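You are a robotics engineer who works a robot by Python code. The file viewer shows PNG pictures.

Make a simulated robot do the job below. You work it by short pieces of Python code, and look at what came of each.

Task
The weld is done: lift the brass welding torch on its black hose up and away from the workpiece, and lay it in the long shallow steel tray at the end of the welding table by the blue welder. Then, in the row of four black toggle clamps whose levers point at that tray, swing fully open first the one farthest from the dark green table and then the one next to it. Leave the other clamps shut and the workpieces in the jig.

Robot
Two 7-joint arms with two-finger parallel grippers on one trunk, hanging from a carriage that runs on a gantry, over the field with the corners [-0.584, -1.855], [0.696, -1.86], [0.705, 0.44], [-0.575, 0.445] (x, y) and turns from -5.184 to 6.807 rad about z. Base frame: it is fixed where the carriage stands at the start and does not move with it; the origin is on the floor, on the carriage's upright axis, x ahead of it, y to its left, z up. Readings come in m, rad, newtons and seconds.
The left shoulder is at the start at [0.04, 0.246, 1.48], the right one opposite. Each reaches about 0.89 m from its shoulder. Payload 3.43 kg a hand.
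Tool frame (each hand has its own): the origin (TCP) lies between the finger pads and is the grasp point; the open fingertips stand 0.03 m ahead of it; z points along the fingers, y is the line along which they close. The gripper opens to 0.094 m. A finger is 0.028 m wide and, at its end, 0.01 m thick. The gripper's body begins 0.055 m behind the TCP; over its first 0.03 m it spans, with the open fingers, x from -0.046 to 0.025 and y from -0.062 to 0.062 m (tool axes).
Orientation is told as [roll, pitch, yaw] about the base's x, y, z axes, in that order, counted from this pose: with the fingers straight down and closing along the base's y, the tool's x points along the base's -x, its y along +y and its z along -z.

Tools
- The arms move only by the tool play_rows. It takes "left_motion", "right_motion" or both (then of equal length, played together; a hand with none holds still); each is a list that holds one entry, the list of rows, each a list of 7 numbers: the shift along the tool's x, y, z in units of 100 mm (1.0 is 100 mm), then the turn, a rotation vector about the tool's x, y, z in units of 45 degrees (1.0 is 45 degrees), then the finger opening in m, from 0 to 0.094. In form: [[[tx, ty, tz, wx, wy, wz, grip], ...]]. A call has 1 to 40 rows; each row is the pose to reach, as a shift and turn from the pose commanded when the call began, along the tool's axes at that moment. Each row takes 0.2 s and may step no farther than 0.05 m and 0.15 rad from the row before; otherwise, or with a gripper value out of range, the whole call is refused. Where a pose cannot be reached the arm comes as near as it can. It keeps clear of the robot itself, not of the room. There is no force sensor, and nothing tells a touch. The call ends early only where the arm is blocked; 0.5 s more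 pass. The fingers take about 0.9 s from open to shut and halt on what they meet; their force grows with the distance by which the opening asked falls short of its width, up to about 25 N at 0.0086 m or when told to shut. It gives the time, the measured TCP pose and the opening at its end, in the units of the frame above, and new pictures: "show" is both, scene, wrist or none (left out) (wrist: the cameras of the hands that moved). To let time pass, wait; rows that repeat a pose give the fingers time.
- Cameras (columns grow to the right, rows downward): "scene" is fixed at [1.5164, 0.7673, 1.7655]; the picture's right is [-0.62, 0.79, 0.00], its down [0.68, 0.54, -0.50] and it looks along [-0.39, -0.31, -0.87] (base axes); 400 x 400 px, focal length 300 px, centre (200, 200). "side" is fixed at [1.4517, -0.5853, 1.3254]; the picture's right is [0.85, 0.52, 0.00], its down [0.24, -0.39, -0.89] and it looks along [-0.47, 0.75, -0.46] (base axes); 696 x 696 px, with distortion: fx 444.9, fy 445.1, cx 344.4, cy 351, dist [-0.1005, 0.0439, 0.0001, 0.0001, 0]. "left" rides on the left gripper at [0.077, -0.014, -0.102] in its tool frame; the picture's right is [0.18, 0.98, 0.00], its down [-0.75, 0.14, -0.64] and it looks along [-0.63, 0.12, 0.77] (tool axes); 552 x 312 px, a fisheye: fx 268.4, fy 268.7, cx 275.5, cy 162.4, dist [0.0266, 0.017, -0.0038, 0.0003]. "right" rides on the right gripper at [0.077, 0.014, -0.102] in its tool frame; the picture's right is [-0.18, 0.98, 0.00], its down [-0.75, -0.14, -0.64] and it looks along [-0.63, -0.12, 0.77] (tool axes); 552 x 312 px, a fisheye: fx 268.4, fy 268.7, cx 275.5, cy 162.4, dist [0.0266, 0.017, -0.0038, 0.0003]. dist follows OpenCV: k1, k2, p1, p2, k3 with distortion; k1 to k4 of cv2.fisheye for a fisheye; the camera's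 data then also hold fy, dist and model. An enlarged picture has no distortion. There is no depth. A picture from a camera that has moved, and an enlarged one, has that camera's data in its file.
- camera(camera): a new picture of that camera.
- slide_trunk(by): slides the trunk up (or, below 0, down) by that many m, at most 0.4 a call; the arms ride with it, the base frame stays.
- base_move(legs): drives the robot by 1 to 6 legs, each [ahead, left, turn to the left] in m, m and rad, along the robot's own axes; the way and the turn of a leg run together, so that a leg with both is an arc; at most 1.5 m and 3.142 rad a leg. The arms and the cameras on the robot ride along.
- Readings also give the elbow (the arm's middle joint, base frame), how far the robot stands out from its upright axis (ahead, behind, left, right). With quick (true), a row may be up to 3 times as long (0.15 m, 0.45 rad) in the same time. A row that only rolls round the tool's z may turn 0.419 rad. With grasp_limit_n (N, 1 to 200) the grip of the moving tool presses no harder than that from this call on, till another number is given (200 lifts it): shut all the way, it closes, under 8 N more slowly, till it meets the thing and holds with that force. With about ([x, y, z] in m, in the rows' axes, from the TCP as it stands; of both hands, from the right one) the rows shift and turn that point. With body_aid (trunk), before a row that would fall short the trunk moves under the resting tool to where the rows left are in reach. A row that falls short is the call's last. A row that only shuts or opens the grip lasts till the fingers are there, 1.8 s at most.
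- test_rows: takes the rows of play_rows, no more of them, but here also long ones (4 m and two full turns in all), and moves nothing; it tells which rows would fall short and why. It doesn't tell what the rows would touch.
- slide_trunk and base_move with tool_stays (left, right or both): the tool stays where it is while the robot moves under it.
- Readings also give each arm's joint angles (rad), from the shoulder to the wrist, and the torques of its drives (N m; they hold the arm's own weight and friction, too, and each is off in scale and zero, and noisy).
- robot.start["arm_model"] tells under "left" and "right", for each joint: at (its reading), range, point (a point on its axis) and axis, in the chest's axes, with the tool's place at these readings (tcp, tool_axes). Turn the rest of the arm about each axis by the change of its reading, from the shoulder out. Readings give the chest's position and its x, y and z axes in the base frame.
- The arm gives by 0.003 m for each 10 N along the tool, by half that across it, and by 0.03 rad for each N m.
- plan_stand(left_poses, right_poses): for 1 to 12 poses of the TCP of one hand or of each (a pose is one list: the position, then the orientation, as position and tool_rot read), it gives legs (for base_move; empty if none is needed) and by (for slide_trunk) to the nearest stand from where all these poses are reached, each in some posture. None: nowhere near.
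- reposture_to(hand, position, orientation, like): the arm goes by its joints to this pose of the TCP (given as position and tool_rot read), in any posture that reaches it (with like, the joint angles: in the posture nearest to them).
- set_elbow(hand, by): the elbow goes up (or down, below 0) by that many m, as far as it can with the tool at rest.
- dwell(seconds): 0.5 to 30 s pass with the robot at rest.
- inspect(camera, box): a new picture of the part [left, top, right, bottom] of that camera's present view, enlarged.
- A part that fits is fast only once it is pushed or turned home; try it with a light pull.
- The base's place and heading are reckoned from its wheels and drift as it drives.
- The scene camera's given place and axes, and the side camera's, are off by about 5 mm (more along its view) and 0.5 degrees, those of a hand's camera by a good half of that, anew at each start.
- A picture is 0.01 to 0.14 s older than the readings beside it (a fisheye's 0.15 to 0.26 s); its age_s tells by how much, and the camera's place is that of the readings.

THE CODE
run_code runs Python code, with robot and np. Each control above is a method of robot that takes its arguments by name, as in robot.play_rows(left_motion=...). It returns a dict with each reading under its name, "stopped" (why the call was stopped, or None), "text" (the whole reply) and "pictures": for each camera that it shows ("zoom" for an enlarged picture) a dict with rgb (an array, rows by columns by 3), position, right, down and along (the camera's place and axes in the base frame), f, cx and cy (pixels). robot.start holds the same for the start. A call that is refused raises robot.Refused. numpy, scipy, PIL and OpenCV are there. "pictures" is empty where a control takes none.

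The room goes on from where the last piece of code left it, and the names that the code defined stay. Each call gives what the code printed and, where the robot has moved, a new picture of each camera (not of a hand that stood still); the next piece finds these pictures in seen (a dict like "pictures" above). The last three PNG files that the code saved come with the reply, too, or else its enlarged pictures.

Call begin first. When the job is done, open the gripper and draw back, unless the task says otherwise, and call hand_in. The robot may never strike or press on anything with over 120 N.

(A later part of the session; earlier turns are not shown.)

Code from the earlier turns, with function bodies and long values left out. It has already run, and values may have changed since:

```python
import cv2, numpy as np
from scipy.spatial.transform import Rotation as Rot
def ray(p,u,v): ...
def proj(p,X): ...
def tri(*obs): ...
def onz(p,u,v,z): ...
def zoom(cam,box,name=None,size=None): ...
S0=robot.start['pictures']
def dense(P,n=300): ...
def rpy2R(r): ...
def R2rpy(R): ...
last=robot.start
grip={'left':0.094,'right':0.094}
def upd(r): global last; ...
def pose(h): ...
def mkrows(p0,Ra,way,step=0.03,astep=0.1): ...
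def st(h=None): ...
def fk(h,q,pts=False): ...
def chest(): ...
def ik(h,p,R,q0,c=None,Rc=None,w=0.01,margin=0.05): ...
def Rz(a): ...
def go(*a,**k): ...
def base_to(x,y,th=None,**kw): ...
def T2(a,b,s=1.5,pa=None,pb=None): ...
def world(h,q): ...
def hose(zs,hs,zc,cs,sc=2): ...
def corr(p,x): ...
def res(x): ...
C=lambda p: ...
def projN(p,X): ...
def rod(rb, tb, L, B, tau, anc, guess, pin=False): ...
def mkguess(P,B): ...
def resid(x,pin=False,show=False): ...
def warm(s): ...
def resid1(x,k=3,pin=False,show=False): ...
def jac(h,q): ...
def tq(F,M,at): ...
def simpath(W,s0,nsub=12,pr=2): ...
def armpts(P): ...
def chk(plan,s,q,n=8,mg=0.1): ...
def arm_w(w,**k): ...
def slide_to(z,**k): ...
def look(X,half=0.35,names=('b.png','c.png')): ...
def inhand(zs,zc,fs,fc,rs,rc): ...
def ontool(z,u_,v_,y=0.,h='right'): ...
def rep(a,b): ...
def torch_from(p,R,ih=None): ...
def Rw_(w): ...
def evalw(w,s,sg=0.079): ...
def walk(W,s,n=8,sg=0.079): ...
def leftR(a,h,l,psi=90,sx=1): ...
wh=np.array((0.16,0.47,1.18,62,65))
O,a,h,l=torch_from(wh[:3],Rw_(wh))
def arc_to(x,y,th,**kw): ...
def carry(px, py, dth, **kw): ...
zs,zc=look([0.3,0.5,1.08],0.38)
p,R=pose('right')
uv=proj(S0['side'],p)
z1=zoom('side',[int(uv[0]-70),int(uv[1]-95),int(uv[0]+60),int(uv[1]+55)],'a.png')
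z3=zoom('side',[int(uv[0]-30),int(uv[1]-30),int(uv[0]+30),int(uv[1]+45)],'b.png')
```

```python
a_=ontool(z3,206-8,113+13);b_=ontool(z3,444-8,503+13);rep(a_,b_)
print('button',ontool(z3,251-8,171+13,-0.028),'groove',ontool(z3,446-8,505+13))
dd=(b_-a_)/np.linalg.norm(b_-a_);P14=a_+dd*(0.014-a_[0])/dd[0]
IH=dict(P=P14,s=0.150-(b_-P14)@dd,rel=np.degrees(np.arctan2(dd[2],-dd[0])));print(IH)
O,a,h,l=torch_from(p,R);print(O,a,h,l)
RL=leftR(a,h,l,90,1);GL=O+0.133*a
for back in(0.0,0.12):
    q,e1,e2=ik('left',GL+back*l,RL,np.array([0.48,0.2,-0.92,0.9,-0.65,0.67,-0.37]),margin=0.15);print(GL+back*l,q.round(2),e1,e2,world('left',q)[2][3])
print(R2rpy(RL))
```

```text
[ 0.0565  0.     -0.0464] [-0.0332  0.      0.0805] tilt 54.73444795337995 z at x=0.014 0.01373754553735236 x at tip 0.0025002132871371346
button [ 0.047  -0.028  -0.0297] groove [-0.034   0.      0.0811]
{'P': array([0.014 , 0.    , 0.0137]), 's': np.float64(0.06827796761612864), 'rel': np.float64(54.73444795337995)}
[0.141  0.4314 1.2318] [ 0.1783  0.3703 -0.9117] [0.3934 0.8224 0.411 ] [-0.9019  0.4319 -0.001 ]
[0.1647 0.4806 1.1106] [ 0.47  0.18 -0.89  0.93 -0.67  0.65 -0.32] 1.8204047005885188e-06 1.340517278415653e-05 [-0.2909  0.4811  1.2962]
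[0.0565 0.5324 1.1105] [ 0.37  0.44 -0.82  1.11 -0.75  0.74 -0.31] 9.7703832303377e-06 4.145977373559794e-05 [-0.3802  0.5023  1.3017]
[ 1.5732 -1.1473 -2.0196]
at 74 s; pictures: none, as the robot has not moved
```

```python
from scipy.spatial.transform import Slerp
def slerp(Ra,Rb,f): return Slerp([0,1],Rot.from_matrix([Ra,Rb]))(f).as_matrix()
pl,Rl=pose('left')
wayL=[(np.array([0.0,0.76,1.22]),slerp(Rl,RL,0.6),0.075),(GL+0.13*l,RL,0.075)]
r=go('left',way=wayL,test=True)
r=go('left',way=wayL+[(GL+0.006*l,RL,0.075)],test=True)
```

```text
every row is in reach
every row is in reach
at 74 s; pictures: scene, side
```

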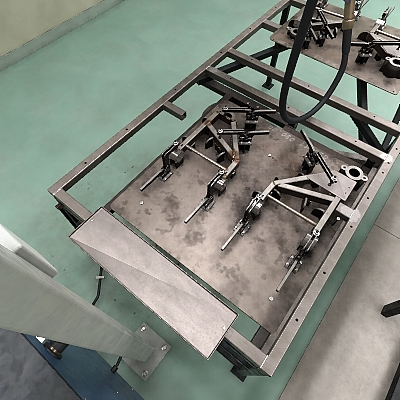

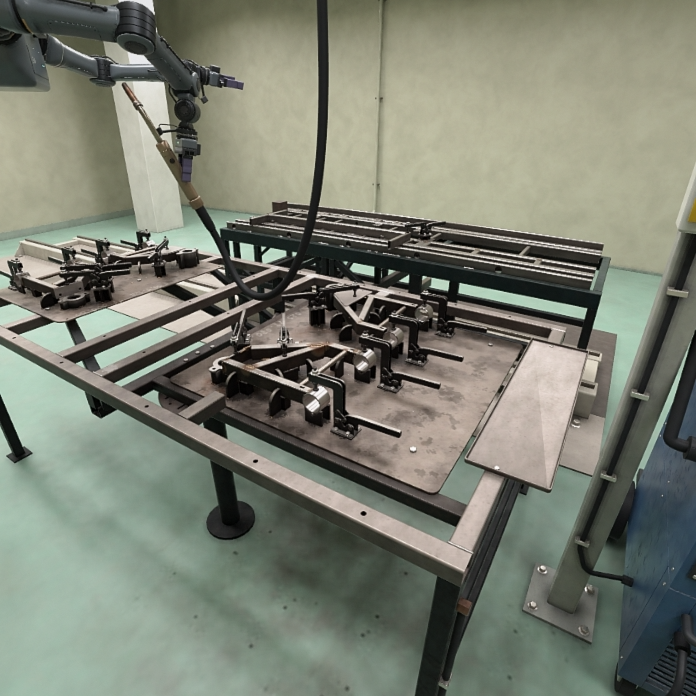

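```python
go('left',way=[wayL[0],(GL+0.16*l,RL,0.075)],step=0.04,astep=0.12)
go('left',GL+0.08*l,RL,step=0.02)
st()
p,R=pose('right')
uv=proj(S0['side'],p);z3=zoom('side',[int(uv[0]-45),int(uv[1]-30),int(uv[0]+45),int(uv[1]+60)],'b.png')
zl=zoom('left',[120,0,430,260],'a.png',1.5)
for s_ in(0.1336,0.15,0.187): print(s_,proj(zl,O+s_*a)*1.5,proj(zl,O+s_*a+0.019*h)*1.5,proj(zl,O+s_*a-0.019*h)*1.5)
```

```text
left pos [0.094  0.5158 1.112 ] rpy [ 1.575 -1.146 -2.022] open 0.0748 
  q [0.761, 0.463, -1.826, 1.124, 0.511, 0.745, 0.616] tq [15.67, 0.64, 5.52, 3.86, 1.58, 0.44, -0.02] elb [-0.3334, 0.5636, 1.3558]
right pos [0.1589 0.4713 1.1805] rpy [0.004 0.184 1.132] open 0.0389 
  q [1.504, 0.258, -1.943, 1.429, -1.276, 0.147, 2.566] tq [30.2, -0.19, 11.28, -0.15, -0.65, 0.58, 0.12] elb [0.2851, 0.272, 1.552]
  t 78.3 base [-0.1798, 0.1434, 0.962] chest [-0.1806, 0.1453, 1.5886] stopped None
0.1336 [411.6047 341.1247] [466.581  351.0378] [355.3092 330.9738]
0.15 [420.9159 292.4267] [478.9269 303.511 ] [361.4311 281.0607]
0.187 [446.4889 158.6785] [512.7485 173.3113] [378.2887 143.6171]
at 78 s; pictures: scene, left, side, b.png, a.png
```

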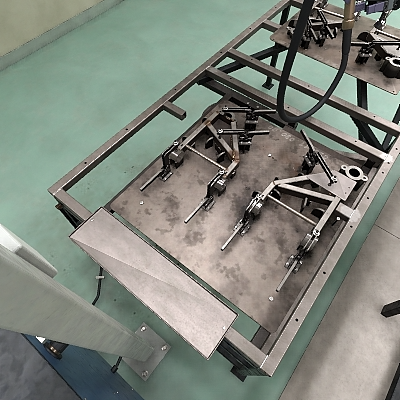

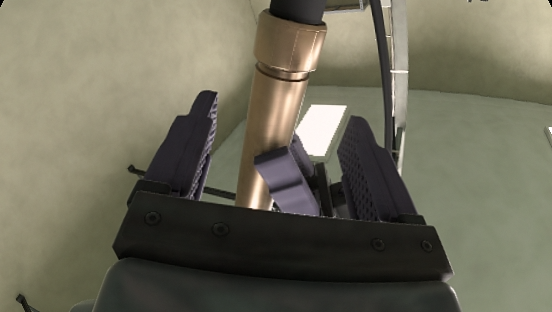

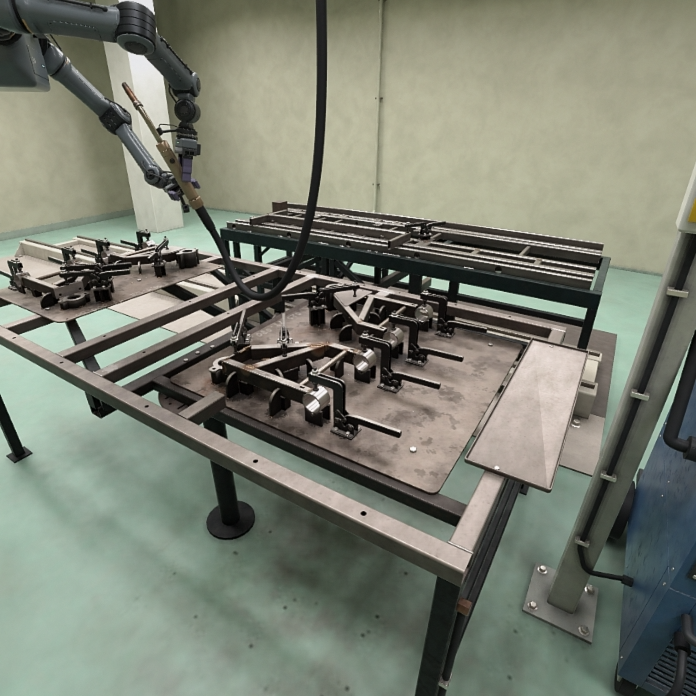

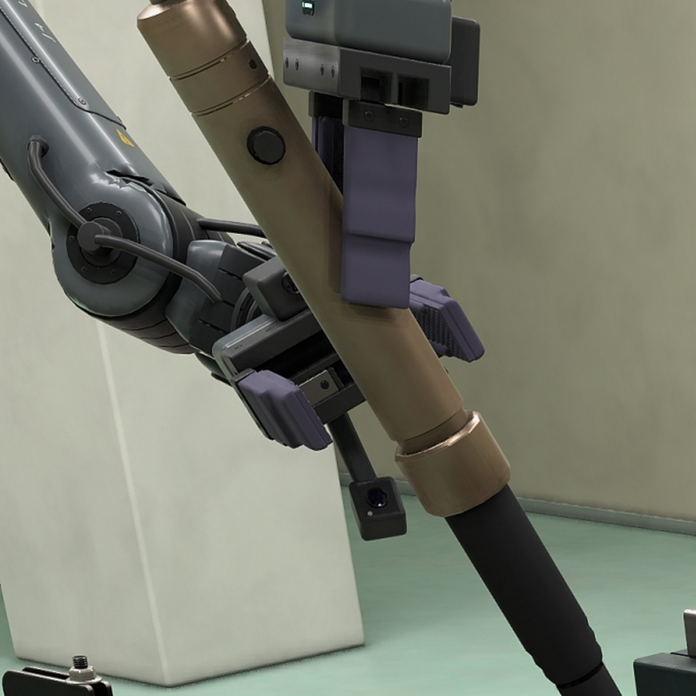

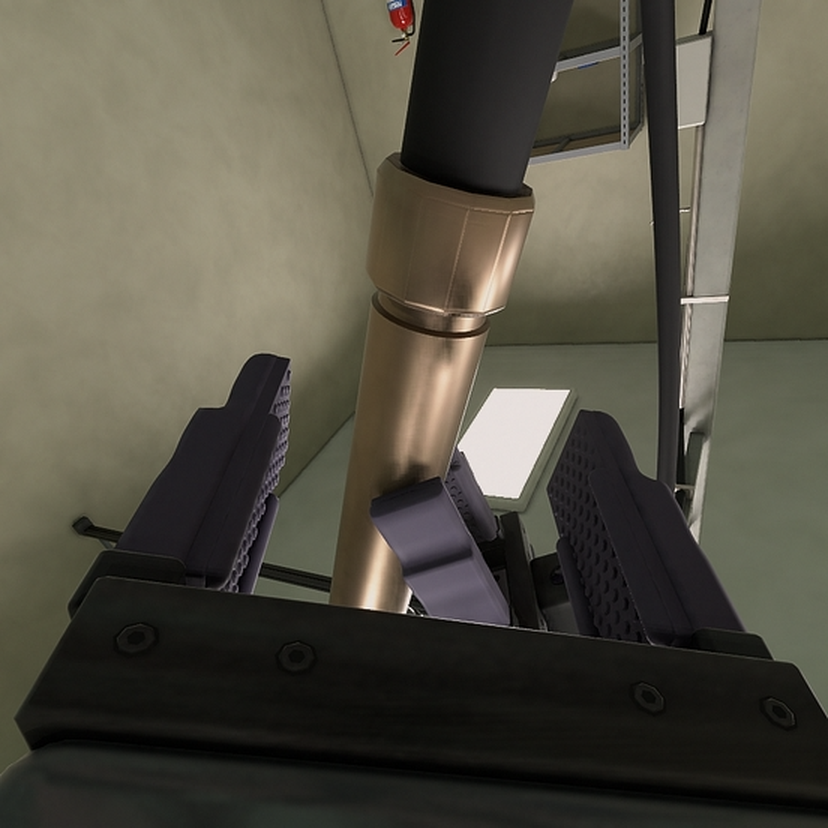

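```python
def axis_from_edges(z,e1,e2,r=0.019,sc=1.5):
    # e1,e2: two points on each silhouette edge -> axis point & direction
    ns=[]
    for e in(e1,e2):
        o,d1=ray(z,e[0][0]/sc,e[0][1]/sc);_,d2=ray(z,e[1][0]/sc,e[1][1]/sc);nn=np.cross(d1,d2);ns.append((nn/np.linalg.norm(nn),d1))
    n1=ns[0][0]*np.sign(ns[0][0]@ns[1][1]);n2=ns[1][0]*np.sign(ns[1][0]@ns[0][1])
    d=np.cross(n1,n2);d/=np.linalg.norm(d)
    return o+np.linalg.solve(np.array([n1,n2,d]),[r,r,0]),d
def closest(P,d,z,u_,v_,sc=1.5):
    o,e=ray(z,u_/sc,v_/sc);t=np.linalg.lstsq(np.stack([d,-e],1),o-P,rcond=None)[0];return P+t[0]*d
Pq,dq=axis_from_edges(zl,((371,310),(331,600)),((487,337),(448,475)))
pl,Rl=pose('left');gq=closest(Pq,dq,zl,430,317)
print(Rl.T@(gq-pl),Rl.T@dq,'pred',Rl.T@(O+0.15*a-pl))
print('via plane z=0.08:');
for uv in((430,317),(403,468),(369,605),(381,172),(533,200)):
    o,d=ray(zl,uv[0]/1.5,uv[1]/1.5);o=Rl.T@(o-pl);d=Rl.T@d;print(uv,o+d*(0.08-o[2])/d[2])
for uv in((371,503),(441,478)):
    o,d=ray(zl,uv[0]/1.5,uv[1]/1.5);o=Rl.T@(o-pl);d=Rl.T@d;print('finger',o+d*(0.051-o[2])/d[2])
print([Rl.T@(p+R@np.array(t)-pl) for t in[(0.014,0.029,0.03),(-0.014,0.029,0.03)]])
X=tri((zl,430/1.5,317/1.5),(z3,430,428));print(X,Rl.T@(X[0]-pl))
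```

```text
[0.0123 0.0025 0.0747] [ 0.9999 -0.001  -0.0128] pred [ 0.0179 -0.0017  0.0789]
via plane z=0.08:
(430, 317) [0.0103 0.0028 0.08  ]
(403, 468) [-0.0513  0.0046  0.08  ]
(369, 605) [-0.1359  0.0023  0.08  ]
(381, 172) [ 0.0482 -0.0191  0.08  ]
(533, 200) [0.0495 0.0252 0.08  ]
finger [-0.0477 -0.007   0.051 ]
finger [-0.0324  0.0149  0.051 ]
[array([-0.0509, -0.0116,  0.0489]), array([-0.0349,  0.0114,  0.0486])]
(array([0.1603, 0.4949, 1.0975]), [0.003, 0.003]) [0.0173 0.003  0.0688]
at 78 s; pictures: none, as the robot has not moved
```

```python
pl,Rl=pose('left')
tgt=pl+Rl@np.array([-0.003,0.003,0.069])
go('left',way=[(pl+Rl@np.array([-0.003,0.003,0.02]),Rl,0.07),(tgt,Rl,0.062)],step=0.012)
st('left')
zl=zoom('left',[120,0,430,260],'a.png',1.5)
z3=zoom('side',[int(uv0[0]-45),int(uv0[1]-30),int(uv0[0]+45),int(uv0[1]+60)],'b.png') if (uv0:=proj(S0['side'],pose('right')[0])) is not None else None
```

```text
left pos [0.1566 0.4867 1.1146] rpy [ 1.575 -1.148 -2.022] open 0.0622 
  q [0.773, 0.302, -1.824, 1.016, 0.494, 0.688, 0.637] tq [15.78, -1.47, 5.86, 3.4, 1.62, 0.46, -0.07] elb [-0.282, 0.5475, 1.3448]
  t 80.2 base [-0.1798, 0.1434, 0.962] chest [-0.1805, 0.1452, 1.589] stopped None
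at 80 s; pictures: scene, left, side, a.png, b.png
```

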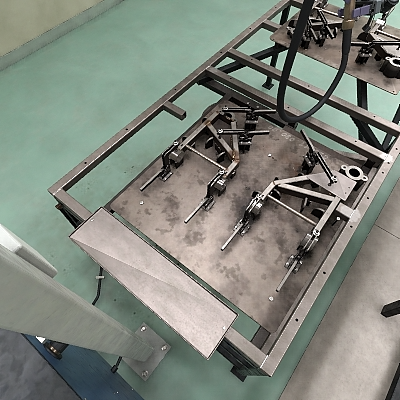

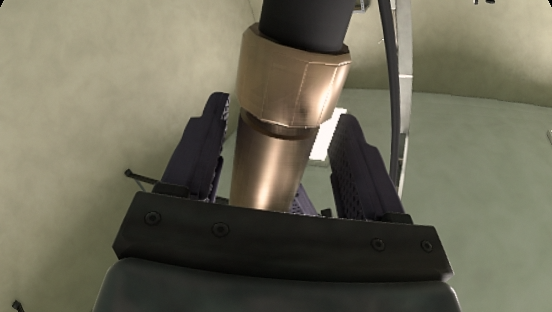

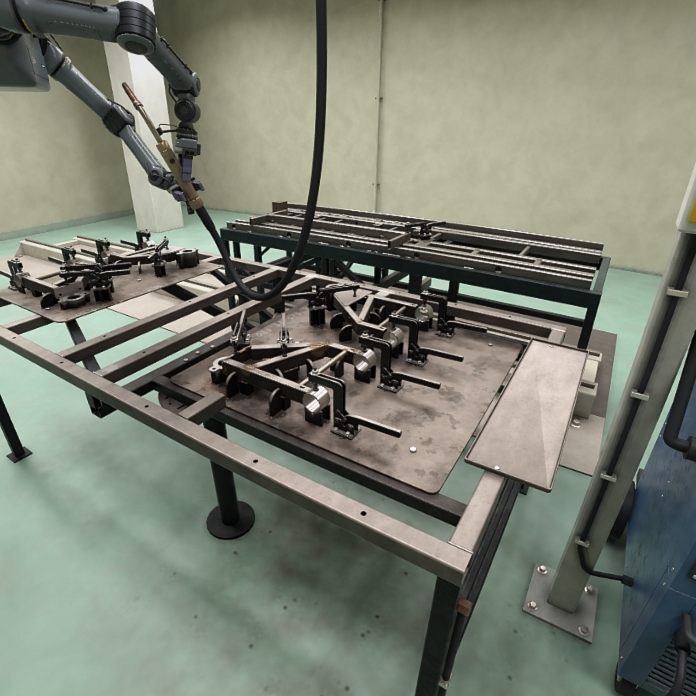

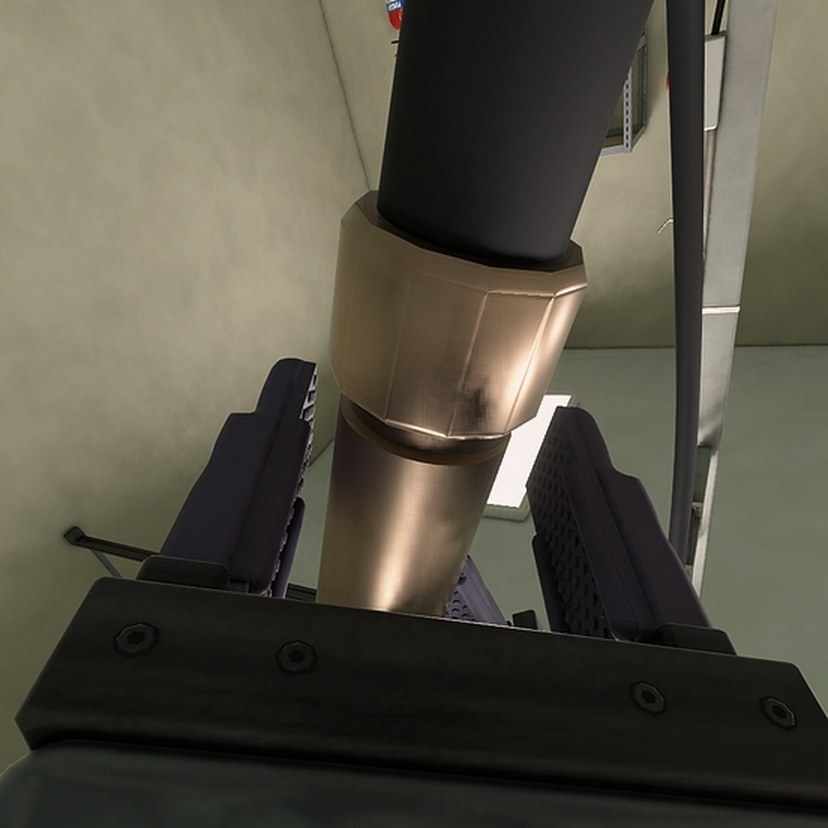

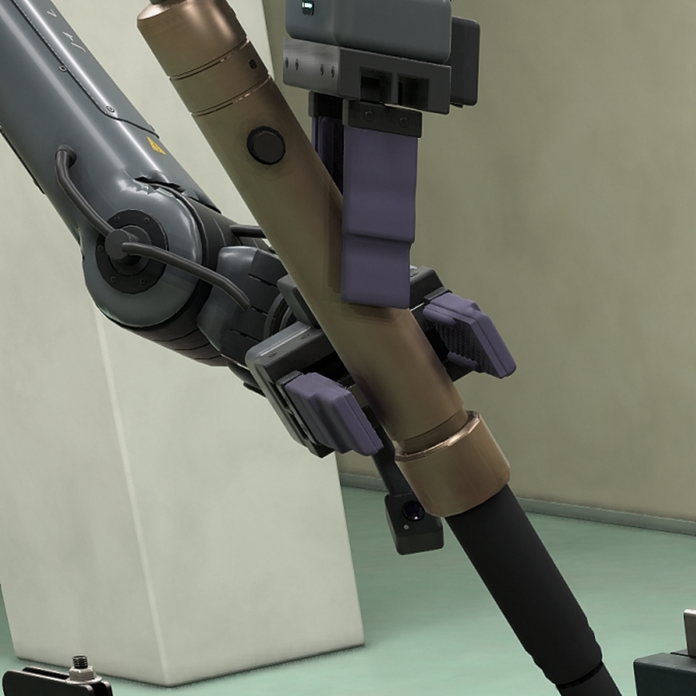

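```python
Pq,dq=axis_from_edges(zl,((338,420),(317,598)),((505,455),(446,612)))
pl,Rl=pose('left');gq=closest(Pq,dq,zl,424,422);v=Rl.T@(gq-pl);print(v,Rl.T@dq)
go('left',pl+Rl@np.array([np.clip(v[0]-0.0145,-0.004,0.004),np.clip(v[1],-0.003,0.003),0]),Rl,g=0.05)
go('left',g=0.0)
upd(robot.dwell(seconds=0.5));st()
z3=zoom('side',[int(uv0[0]-45),int(uv0[1]-30),int(uv0[0]+45),int(uv0[1]+60)],'b.png')
```

```text
[ 0.0126 -0.0003  0.0072] [ 0.9987  0.0044 -0.0504]
left pos [0.1544 0.4844 1.1155] rpy [ 1.575 -1.142 -2.021] open 0.042 
  q [0.775, 0.311, -1.829, 1.033, 0.494, 0.675, 0.625] tq [18.04, -0.6, 6.99, 2.57, 2.08, 0.14, 0.07] elb [-0.2868, 0.5496, 1.3453]
right pos [0.1597 0.4719 1.1816] rpy [0.004 0.181 1.125] open 0.0389 
  q [1.504, 0.26, -1.941, 1.429, -1.272, 0.143, 2.569] tq [28.27, -0.59, 10.2, 1.17, -1.01, 1.41, 0.01] elb [0.2867, 0.2698, 1.5571]
  t 83.0 base [-0.1798, 0.1434, 0.962] chest [-0.1805, 0.1453, 1.589] stopped None
at 83 s; pictures: scene, left, side, b.png
```

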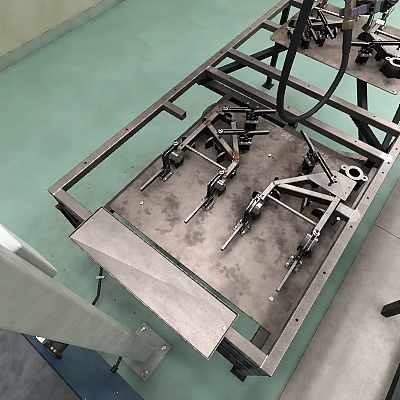

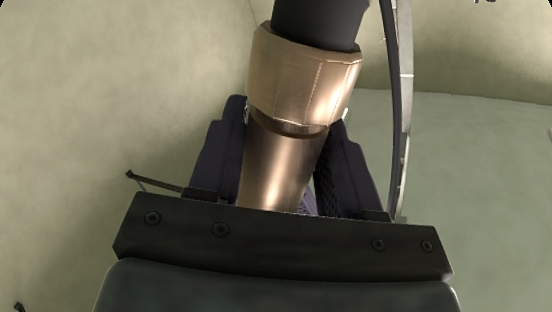

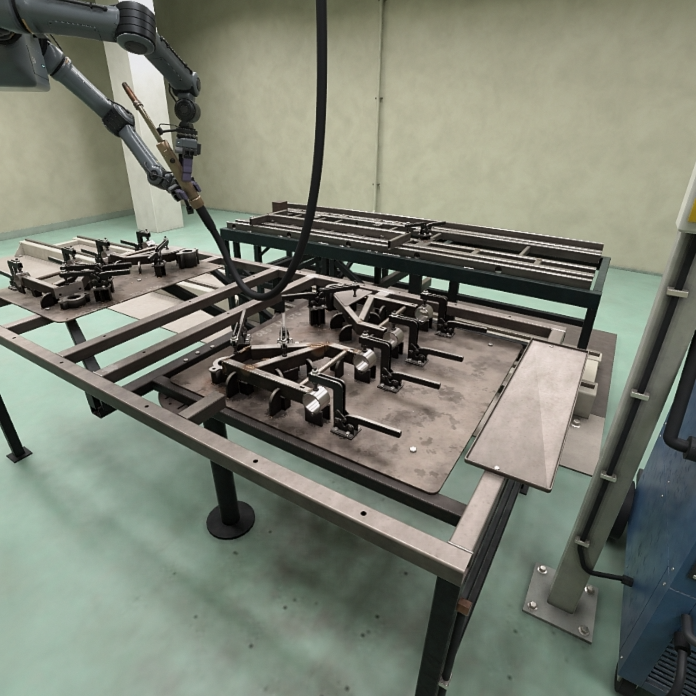

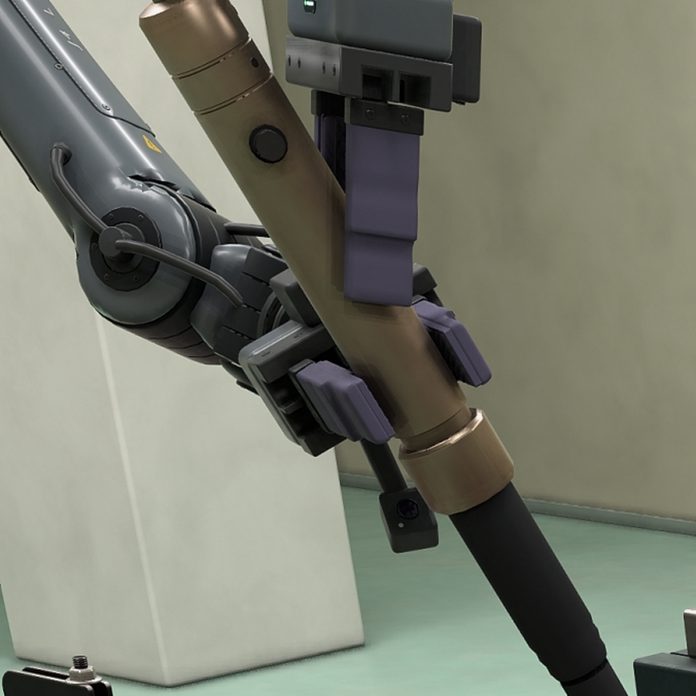

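```python
r=upd(robot.play_rows(left_motion=[[[0,-0.015,0,0,0,0,0.0],[0,-0.03,0,0,0,0,0.0],[0,-0.03,0,0,0,0,0.0]]]));st()
z3=zoom('side',[int(uv0[0]-45),int(uv0[1]-30),int(uv0[0]+45),int(uv0[1]+60)],'b.png')
```

```text
left pos [0.1551 0.4823 1.1156] rpy [ 1.575 -1.144 -2.02 ] open 0.0419 
  q [0.771, 0.312, -1.829, 1.038, 0.496, 0.672, 0.623] tq [17.35, -0.77, 6.67, 3.38, 2.01, 0.48, 0.08] elb [-0.2865, 0.5486, 1.3444]
right pos [0.1586 0.4718 1.1812] rpy [0.005 0.184 1.128] open 0.0389 
  q [1.504, 0.26, -1.941, 1.431, -1.274, 0.145, 2.569] tq [29.38, -0.17, 10.46, 0.46, -0.89, 0.9, 0.0] elb [0.2867, 0.2698, 1.5571]
  t 84.1 base [-0.1798, 0.1434, 0.962] chest [-0.1805, 0.1453, 1.589] stopped None
at 84 s; pictures: scene, side, b.png
```

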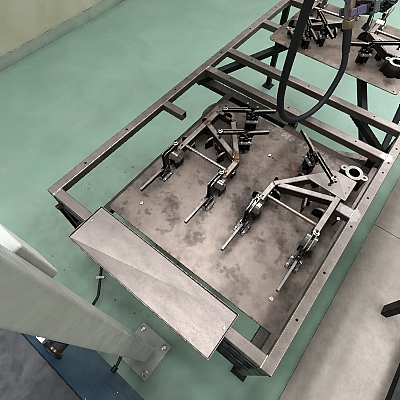

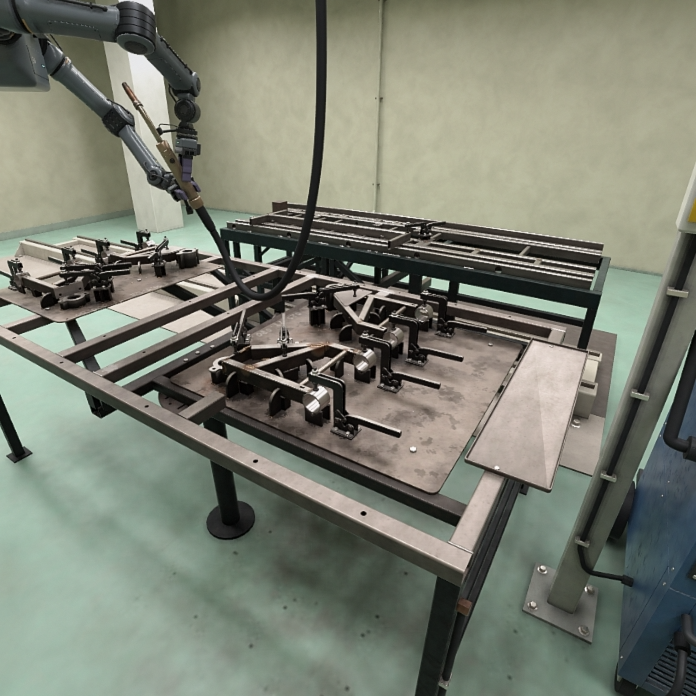

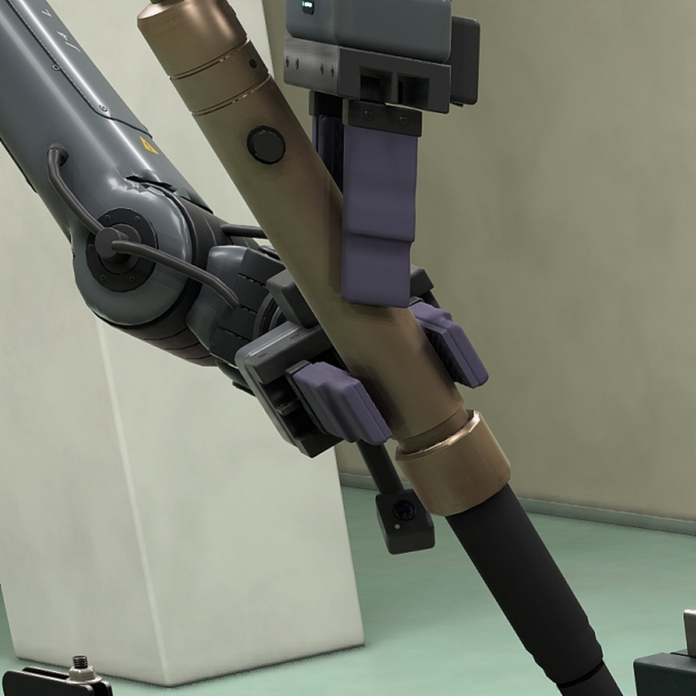

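```python
r=upd(robot.play_rows(left_motion=[[[0,0,0,0,0,0,0.054]]]))
r=upd(robot.play_rows(left_motion=[[[-0.03,0,0,0,0,0,0.054],[-0.06,0,0,0,0,0,0.054],[-0.06,0,0,0,0,0,0.054]]]));print(r['stopped'])
r=upd(robot.play_rows(left_motion=[[[0,0,0,0,0,0,0.0]]]))
upd(robot.dwell(seconds=0.5));st()
z3=zoom('side',[int(uv0[0]-45),int(uv0[1]-30),int(uv0[0]+45),int(uv0[1]+60)],'b.png')
zl=zoom('left',[170,20,390,240],'a.png',1.5)
```

```text
None
left pos [0.1535 0.4805 1.1212] rpy [ 1.576 -1.142 -2.017] open 0.0412 
  q [0.782, 0.33, -1.834, 1.079, 0.492, 0.649, 0.616] tq [17.65, -1.41, 7.44, 3.6, 2.14, 0.26, 0.07] elb [-0.29, 0.5519, 1.3479]
right pos [0.1591 0.472  1.1815] rpy [0.005 0.184 1.127] open 0.0389 
  q [1.504, 0.258, -1.941, 1.429, -1.274, 0.145, 2.566] tq [28.15, -0.87, 10.51, 0.96, -0.73, 1.3, 0.06] elb [0.2846, 0.2717, 1.5536]
  t 87.3 base [-0.1798, 0.1434, 0.962] chest [-0.1805, 0.1453, 1.589] stopped None
at 87 s; pictures: scene, left, side, b.png, a.png
```

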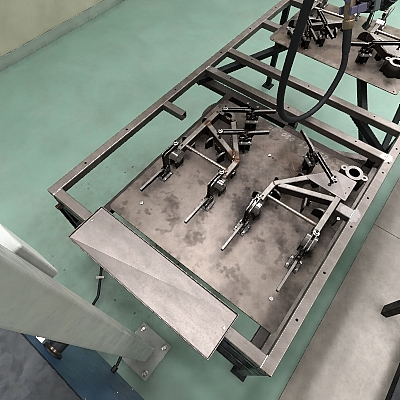

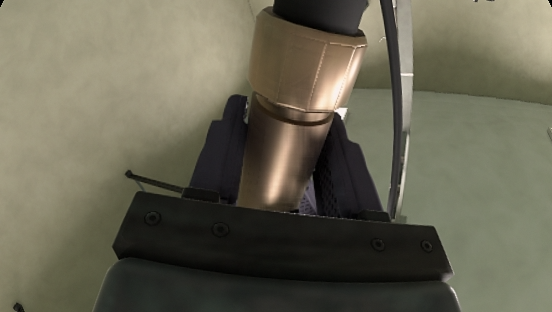

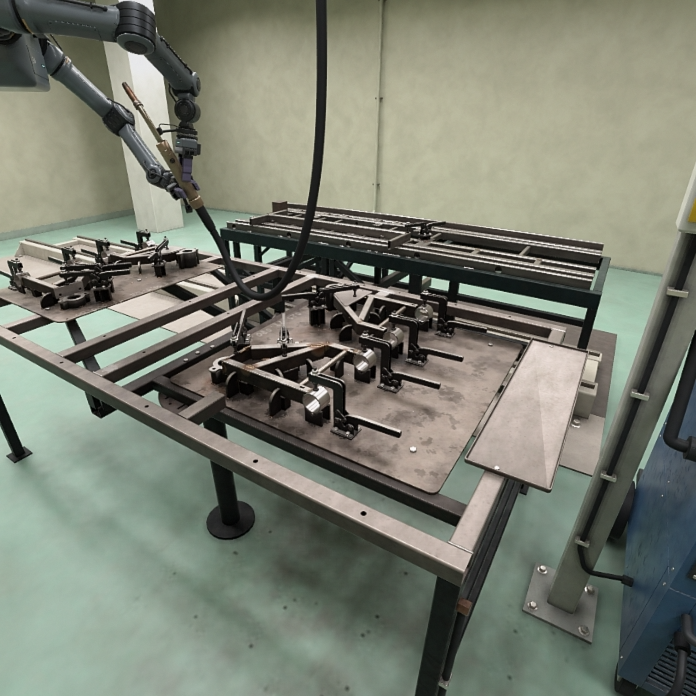

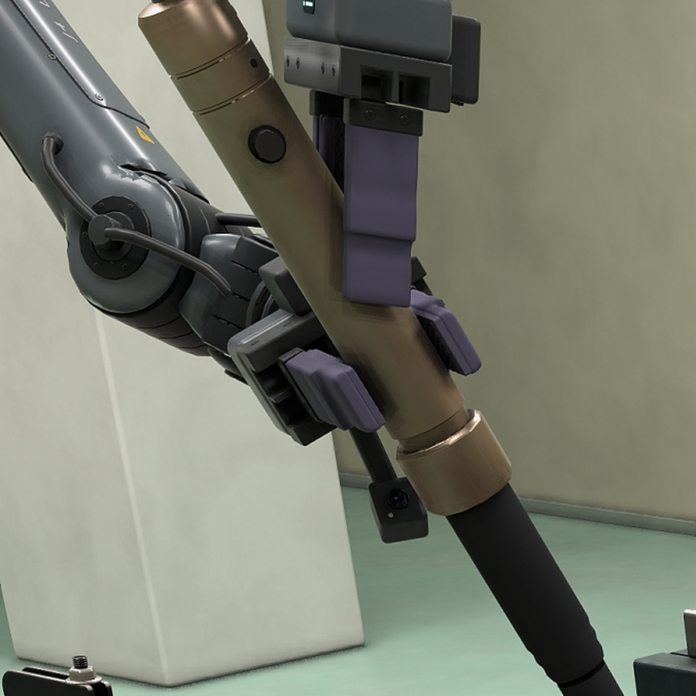

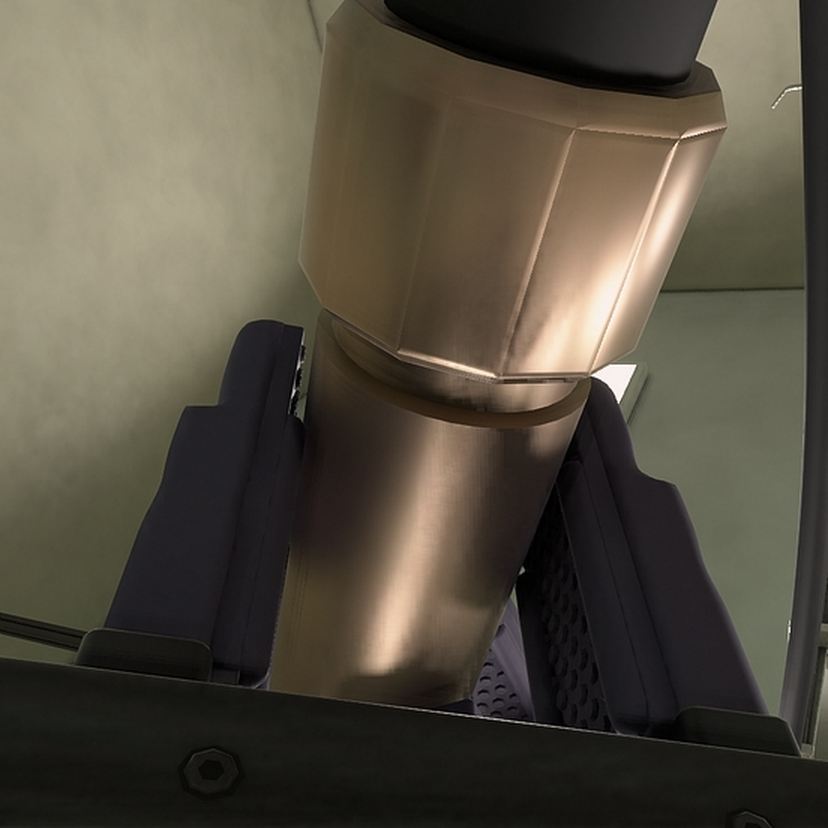

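```python
grip['left']=0.0
r=upd(robot.play_rows(right_motion=[[[0,0,0,0,0,0,0.036]]]));upd(robot.dwell(seconds=0.5));st()
r=upd(robot.play_rows(right_motion=[[[0,0,0,0,0,0,0.054]]]));grip['right']=0.054
upd(robot.dwell(seconds=1));st()
z3=zoom('side',[int(uv0[0]-45),int(uv0[1]-30),int(uv0[0]+45),int(uv0[1]+60)],'b.png')
zl=zoom('left',[170,20,390,240],'a.png',1.5)
```

```text
left pos [0.1516 0.4805 1.1187] rpy [ 1.556 -1.148 -2.002] open 0.0409 
  q [0.782, 0.332, -1.836, 1.08, 0.487, 0.646, 0.62] tq [19.6, -3.27, 8.7, 5.12, 3.04, 0.78, -0.07] elb [-0.29, 0.5519, 1.3479]
right pos [0.1592 0.4704 1.1825] rpy [-0.005  0.174  1.13 ] open 0.04 
  q [1.508, 0.26, -1.941, 1.438, -1.276, 0.134, 2.574] tq [26.41, -1.35, 10.36, 1.05, -0.27, 1.58, 0.05] elb [0.2853, 0.273, 1.5577]
  t 88.8 base [-0.1798, 0.1434, 0.962] chest [-0.1805, 0.1453, 1.589] stopped None
left pos [0.1507 0.4812 1.1169] rpy [ 1.552 -1.144 -1.998] open 0.0396 
  q [0.782, 0.332, -1.84, 1.075, 0.487, 0.649, 0.614] tq [21.93, -5.8, 10.78, 7.5, 4.21, 1.49, 0.13] elb [-0.2901, 0.5543, 1.349]
right pos [0.1595 0.4704 1.1813] rpy [-0.001  0.183  1.13 ] open 0.0548 
  q [1.504, 0.26, -1.941, 1.431, -1.276, 0.141, 2.564] tq [23.22, -1.87, 9.34, 1.14, 0.3, 1.38, 0.05] elb [0.2875, 0.2699, 1.5538]
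  t 90.9 base [-0.1798, 0.1434, 0.962] chest [-0.1805, 0.1453, 1.589] stopped None
at 91 s; pictures: scene, right, left, side, b.png, a.png
```

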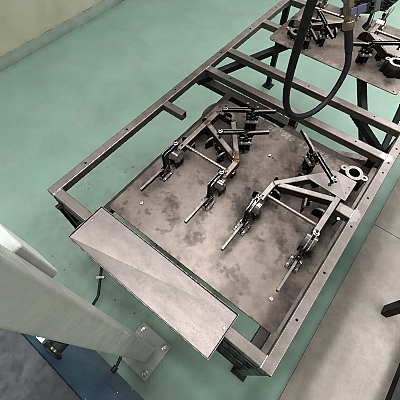

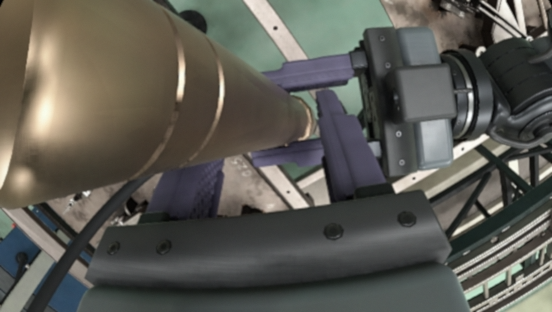

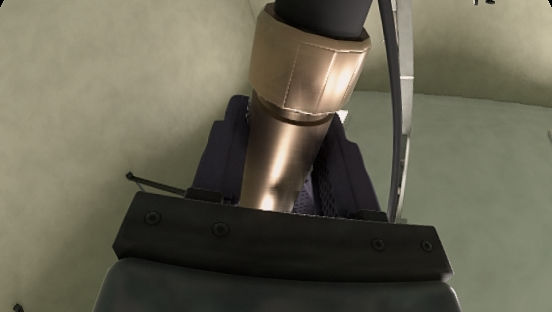

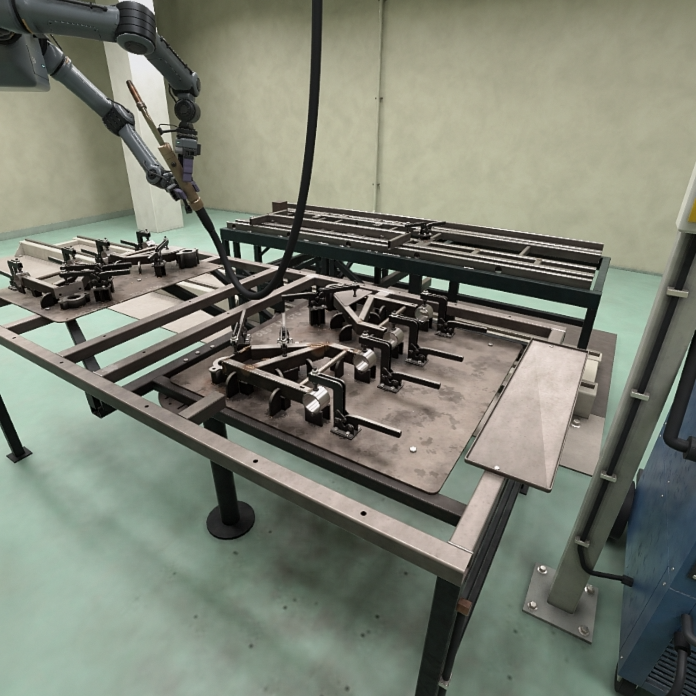

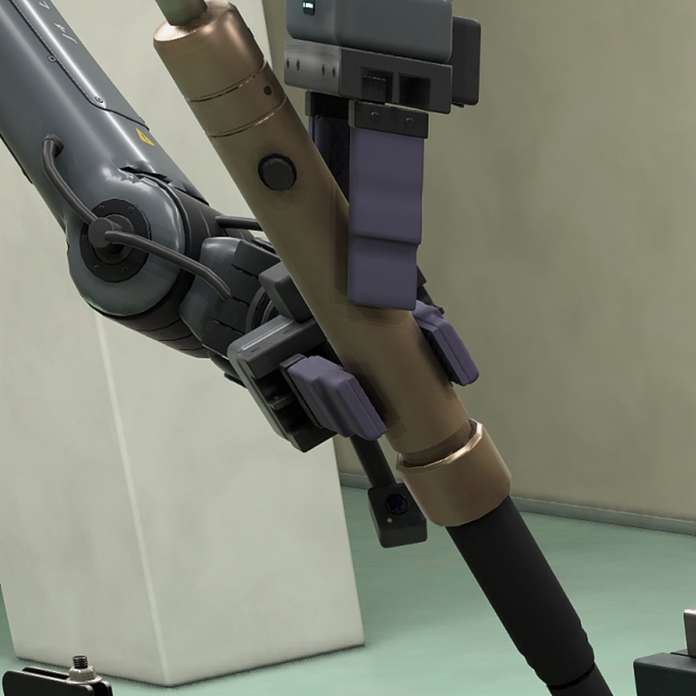

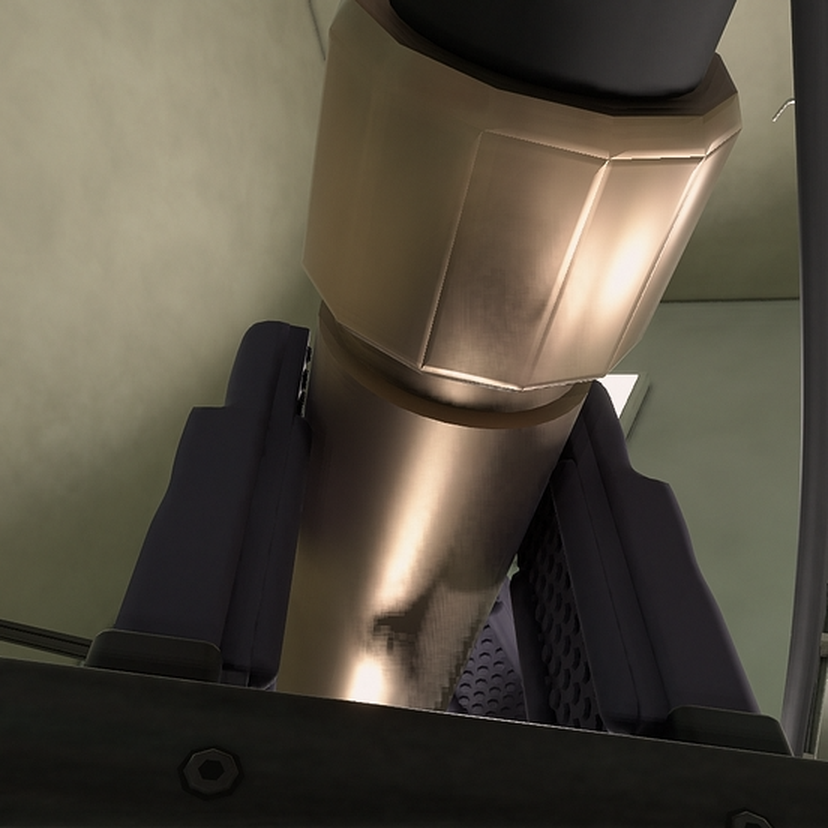

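```python
rs=[upd(robot.dwell(seconds=0.5)) for i in range(3)]
tl=np.mean([r['left_joint torques'] for r in rs],0);tr=np.mean([r['right_joint torques'] for r in rs],0);print(tl,tr)
def Jmat(h,q,at):
    P,A=jac(h,q);return -np.array([np.r_[np.cross(A[i],at-P[i]),A[i]] for i in range(7)])
sg=np.array([1.0,0.8,0.8,0.8,0.15,0.2,0.05])
def wrench(h,dt,at):
    J=Jmat(h,last[h+'_joint angles'],at)/sg[:,None];J2=np.vstack([J,np.diag([1/3,1/3,1/20,1/1,1/1,1/1])])
    x=np.linalg.lstsq(J2,np.r_[dt/sg,np.zeros(6)],rcond=None)[0];return x,np.sqrt(np.diag(np.linalg.inv(J2.T@J2)))
pl,Rl=pose('left');pr,Rr=pose('right');F=np.stack([a,h,l])
for hh,dt in(('left',tl-np.array([15.78,-1.47,5.86,3.4,1.62,0.46,-0.07])),('right',tr-np.array([30.4,-0.1,11.2,0.3,-0.75,0.66,0.11]))):
    x,sd=wrench(hh,dt,pl);print(hh,'F',x[:3],'F ahl',F@x[:3],'M ahl',F@x[3:],sd)
zr=zoom('right',[130,0,430,250],'a.png',1.5)
uv=proj(S0['side'],pr);z1=zoom('side',[int(uv[0]-70),int(uv[1]-95),int(uv[0]+170),int(uv[1]+145)],'b.png')
z2=C(zoom('scene',[270,0,400,130],'c.png',2))
```

```text
[21.8433 -6.0433 10.93    7.49    4.3     1.6167  0.0833] [23.23   -1.7433  9.28    1.2667  0.3067  1.3767  0.05  ]
left F [ -1.7657   1.1785 -14.3024] F ahl [13.1604 -5.6029  2.1155] M ahl [ 0.1032 -0.2231 -0.138 ] [1.9034 1.3459 2.6001 0.291  0.5941 0.3844]
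right F [ 3.2658 -0.4668 13.129 ] F ahl [-11.5596   6.2963  -3.16  ] M ahl [-0.2198 -0.3618 -0.3048] [1.2157 1.956  1.8751 0.6239 0.3731 0.0885]
at 93 s; pictures: scene, side, a.png, b.png, c.png
```

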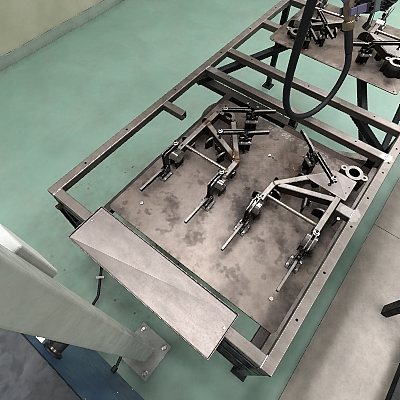

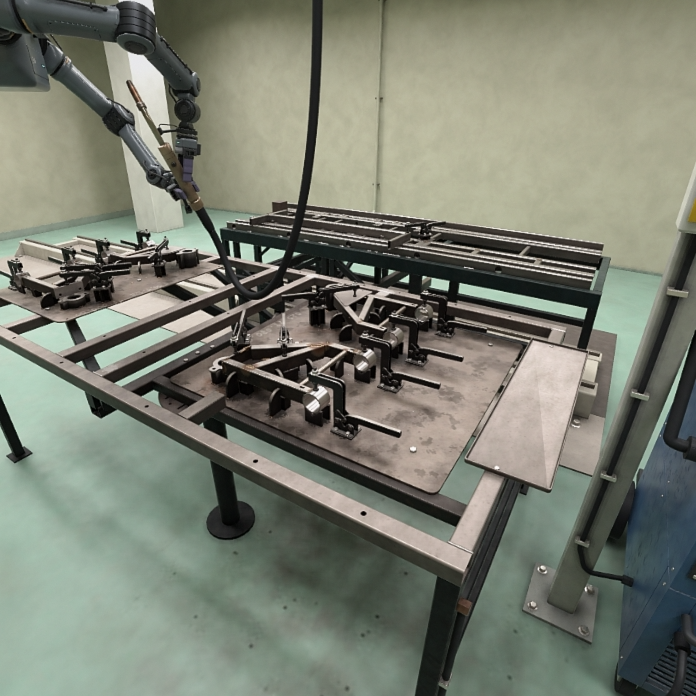

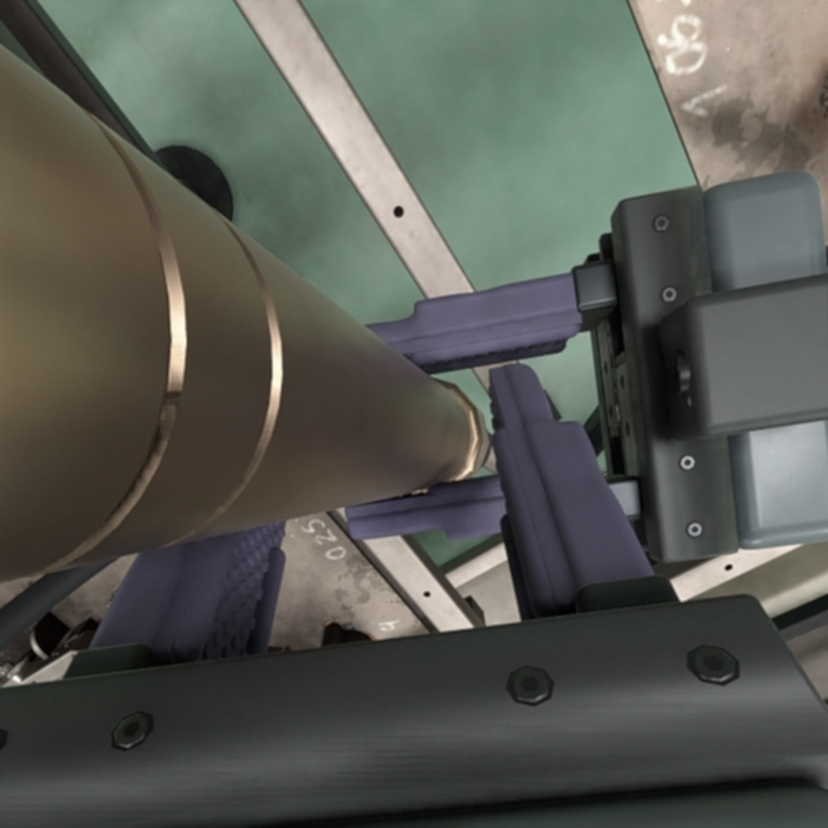

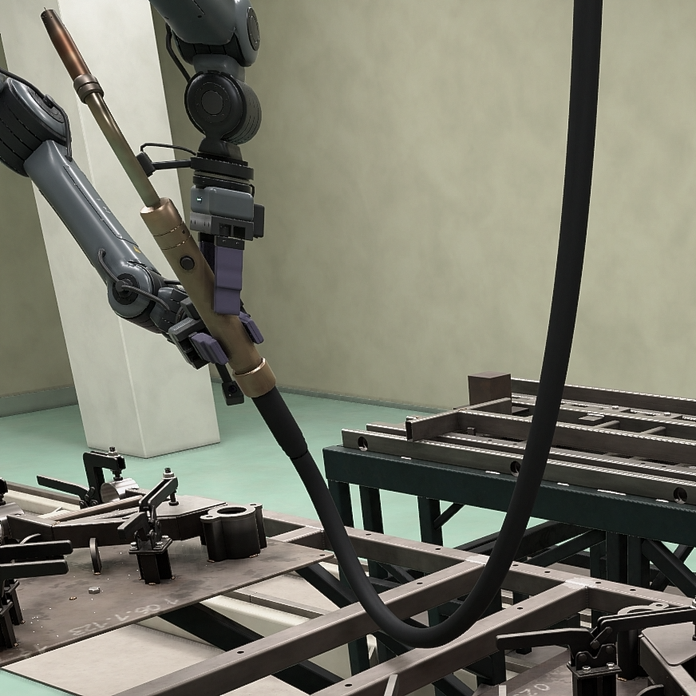

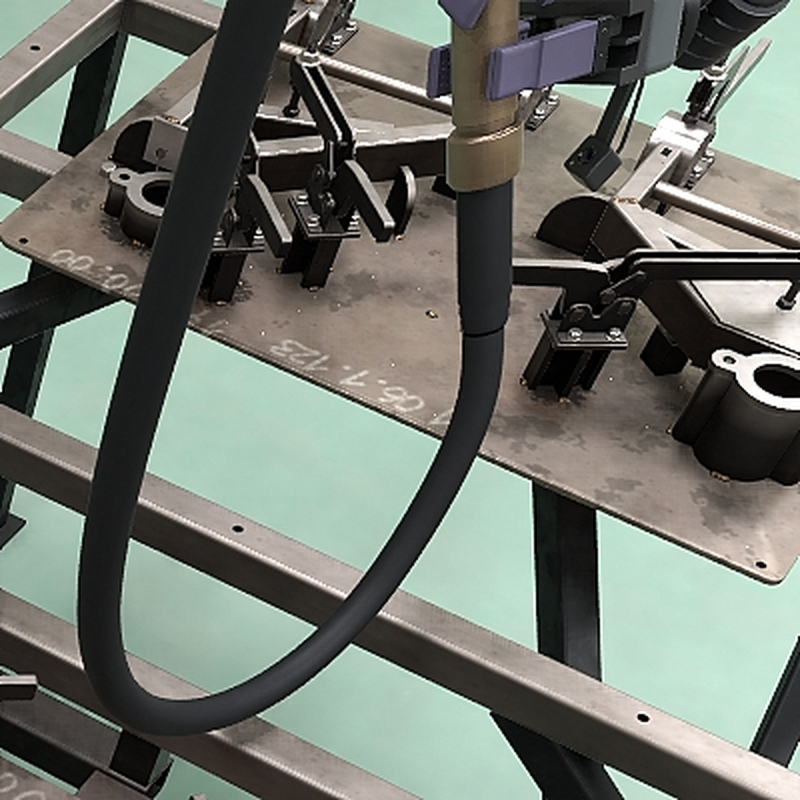

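```python
p,_=pose('right')
carry(p[0],p[1],np.radians(12));st()
carry(p[0],p[1],np.radians(13))
upd(robot.dwell(seconds=2));st()
zr=zoom('right',[130,0,430,250],'a.png',1.5)
z1=zoom('side',[int(uv[0]-70),int(uv[1]-95),int(uv[0]+170),int(uv[1]+145)],'b.png')
z2=C(zoom('scene',[270,0,400,130],'c.png',2))
```

```text
left pos [0.1482 0.478  1.1177] rpy [ 1.551 -1.142 -1.79 ] open 0.0396 
  q [0.782, 0.33, -1.84, 1.073, 0.487, 0.651, 0.614] tq [22.38, -6.01, 11.11, 7.74, 4.18, 1.53, 0.13] elb [-0.2999, 0.4581, 1.3483]
right pos [0.159  0.4694 1.1813] rpy [0.    0.183 1.337] open 0.0547 
  q [1.504, 0.26, -1.941, 1.431, -1.276, 0.141, 2.564] tq [23.24, -1.69, 9.21, 1.1, 0.29, 1.35, 0.05] elb [0.3243, 0.3014, 1.5553]
  t 93.9 base [-0.1094, 0.0794, 1.158] chest [-0.1058, 0.0806, 1.5888] stopped None
left pos [0.1447 0.4768 1.111 ] rpy [ 1.514 -1.136 -1.541] open 0.0393 
  q [0.784, 0.328, -1.848, 1.061, 0.478, 0.658, 0.606] tq [21.32, -4.84, 10.22, 6.82, 4.41, 1.74, 0.05] elb [-0.2778, 0.3552, 1.3477]
right pos [0.1625 0.4709 1.1812] rpy [-0.001  0.183  1.565] open 0.0544 
  q [1.504, 0.262, -1.941, 1.429, -1.278, 0.143, 2.56] tq [23.12, -0.92, 8.53, 0.54, 0.15, 0.89, 0.03] elb [0.361, 0.3411, 1.555]
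  t 97.5 base [-0.0112, 0.0315, 1.381] chest [-0.012, 0.0313, 1.5885] stopped None
at 98 s; pictures: scene, right, left, side, a.png, b.png, c.png
```

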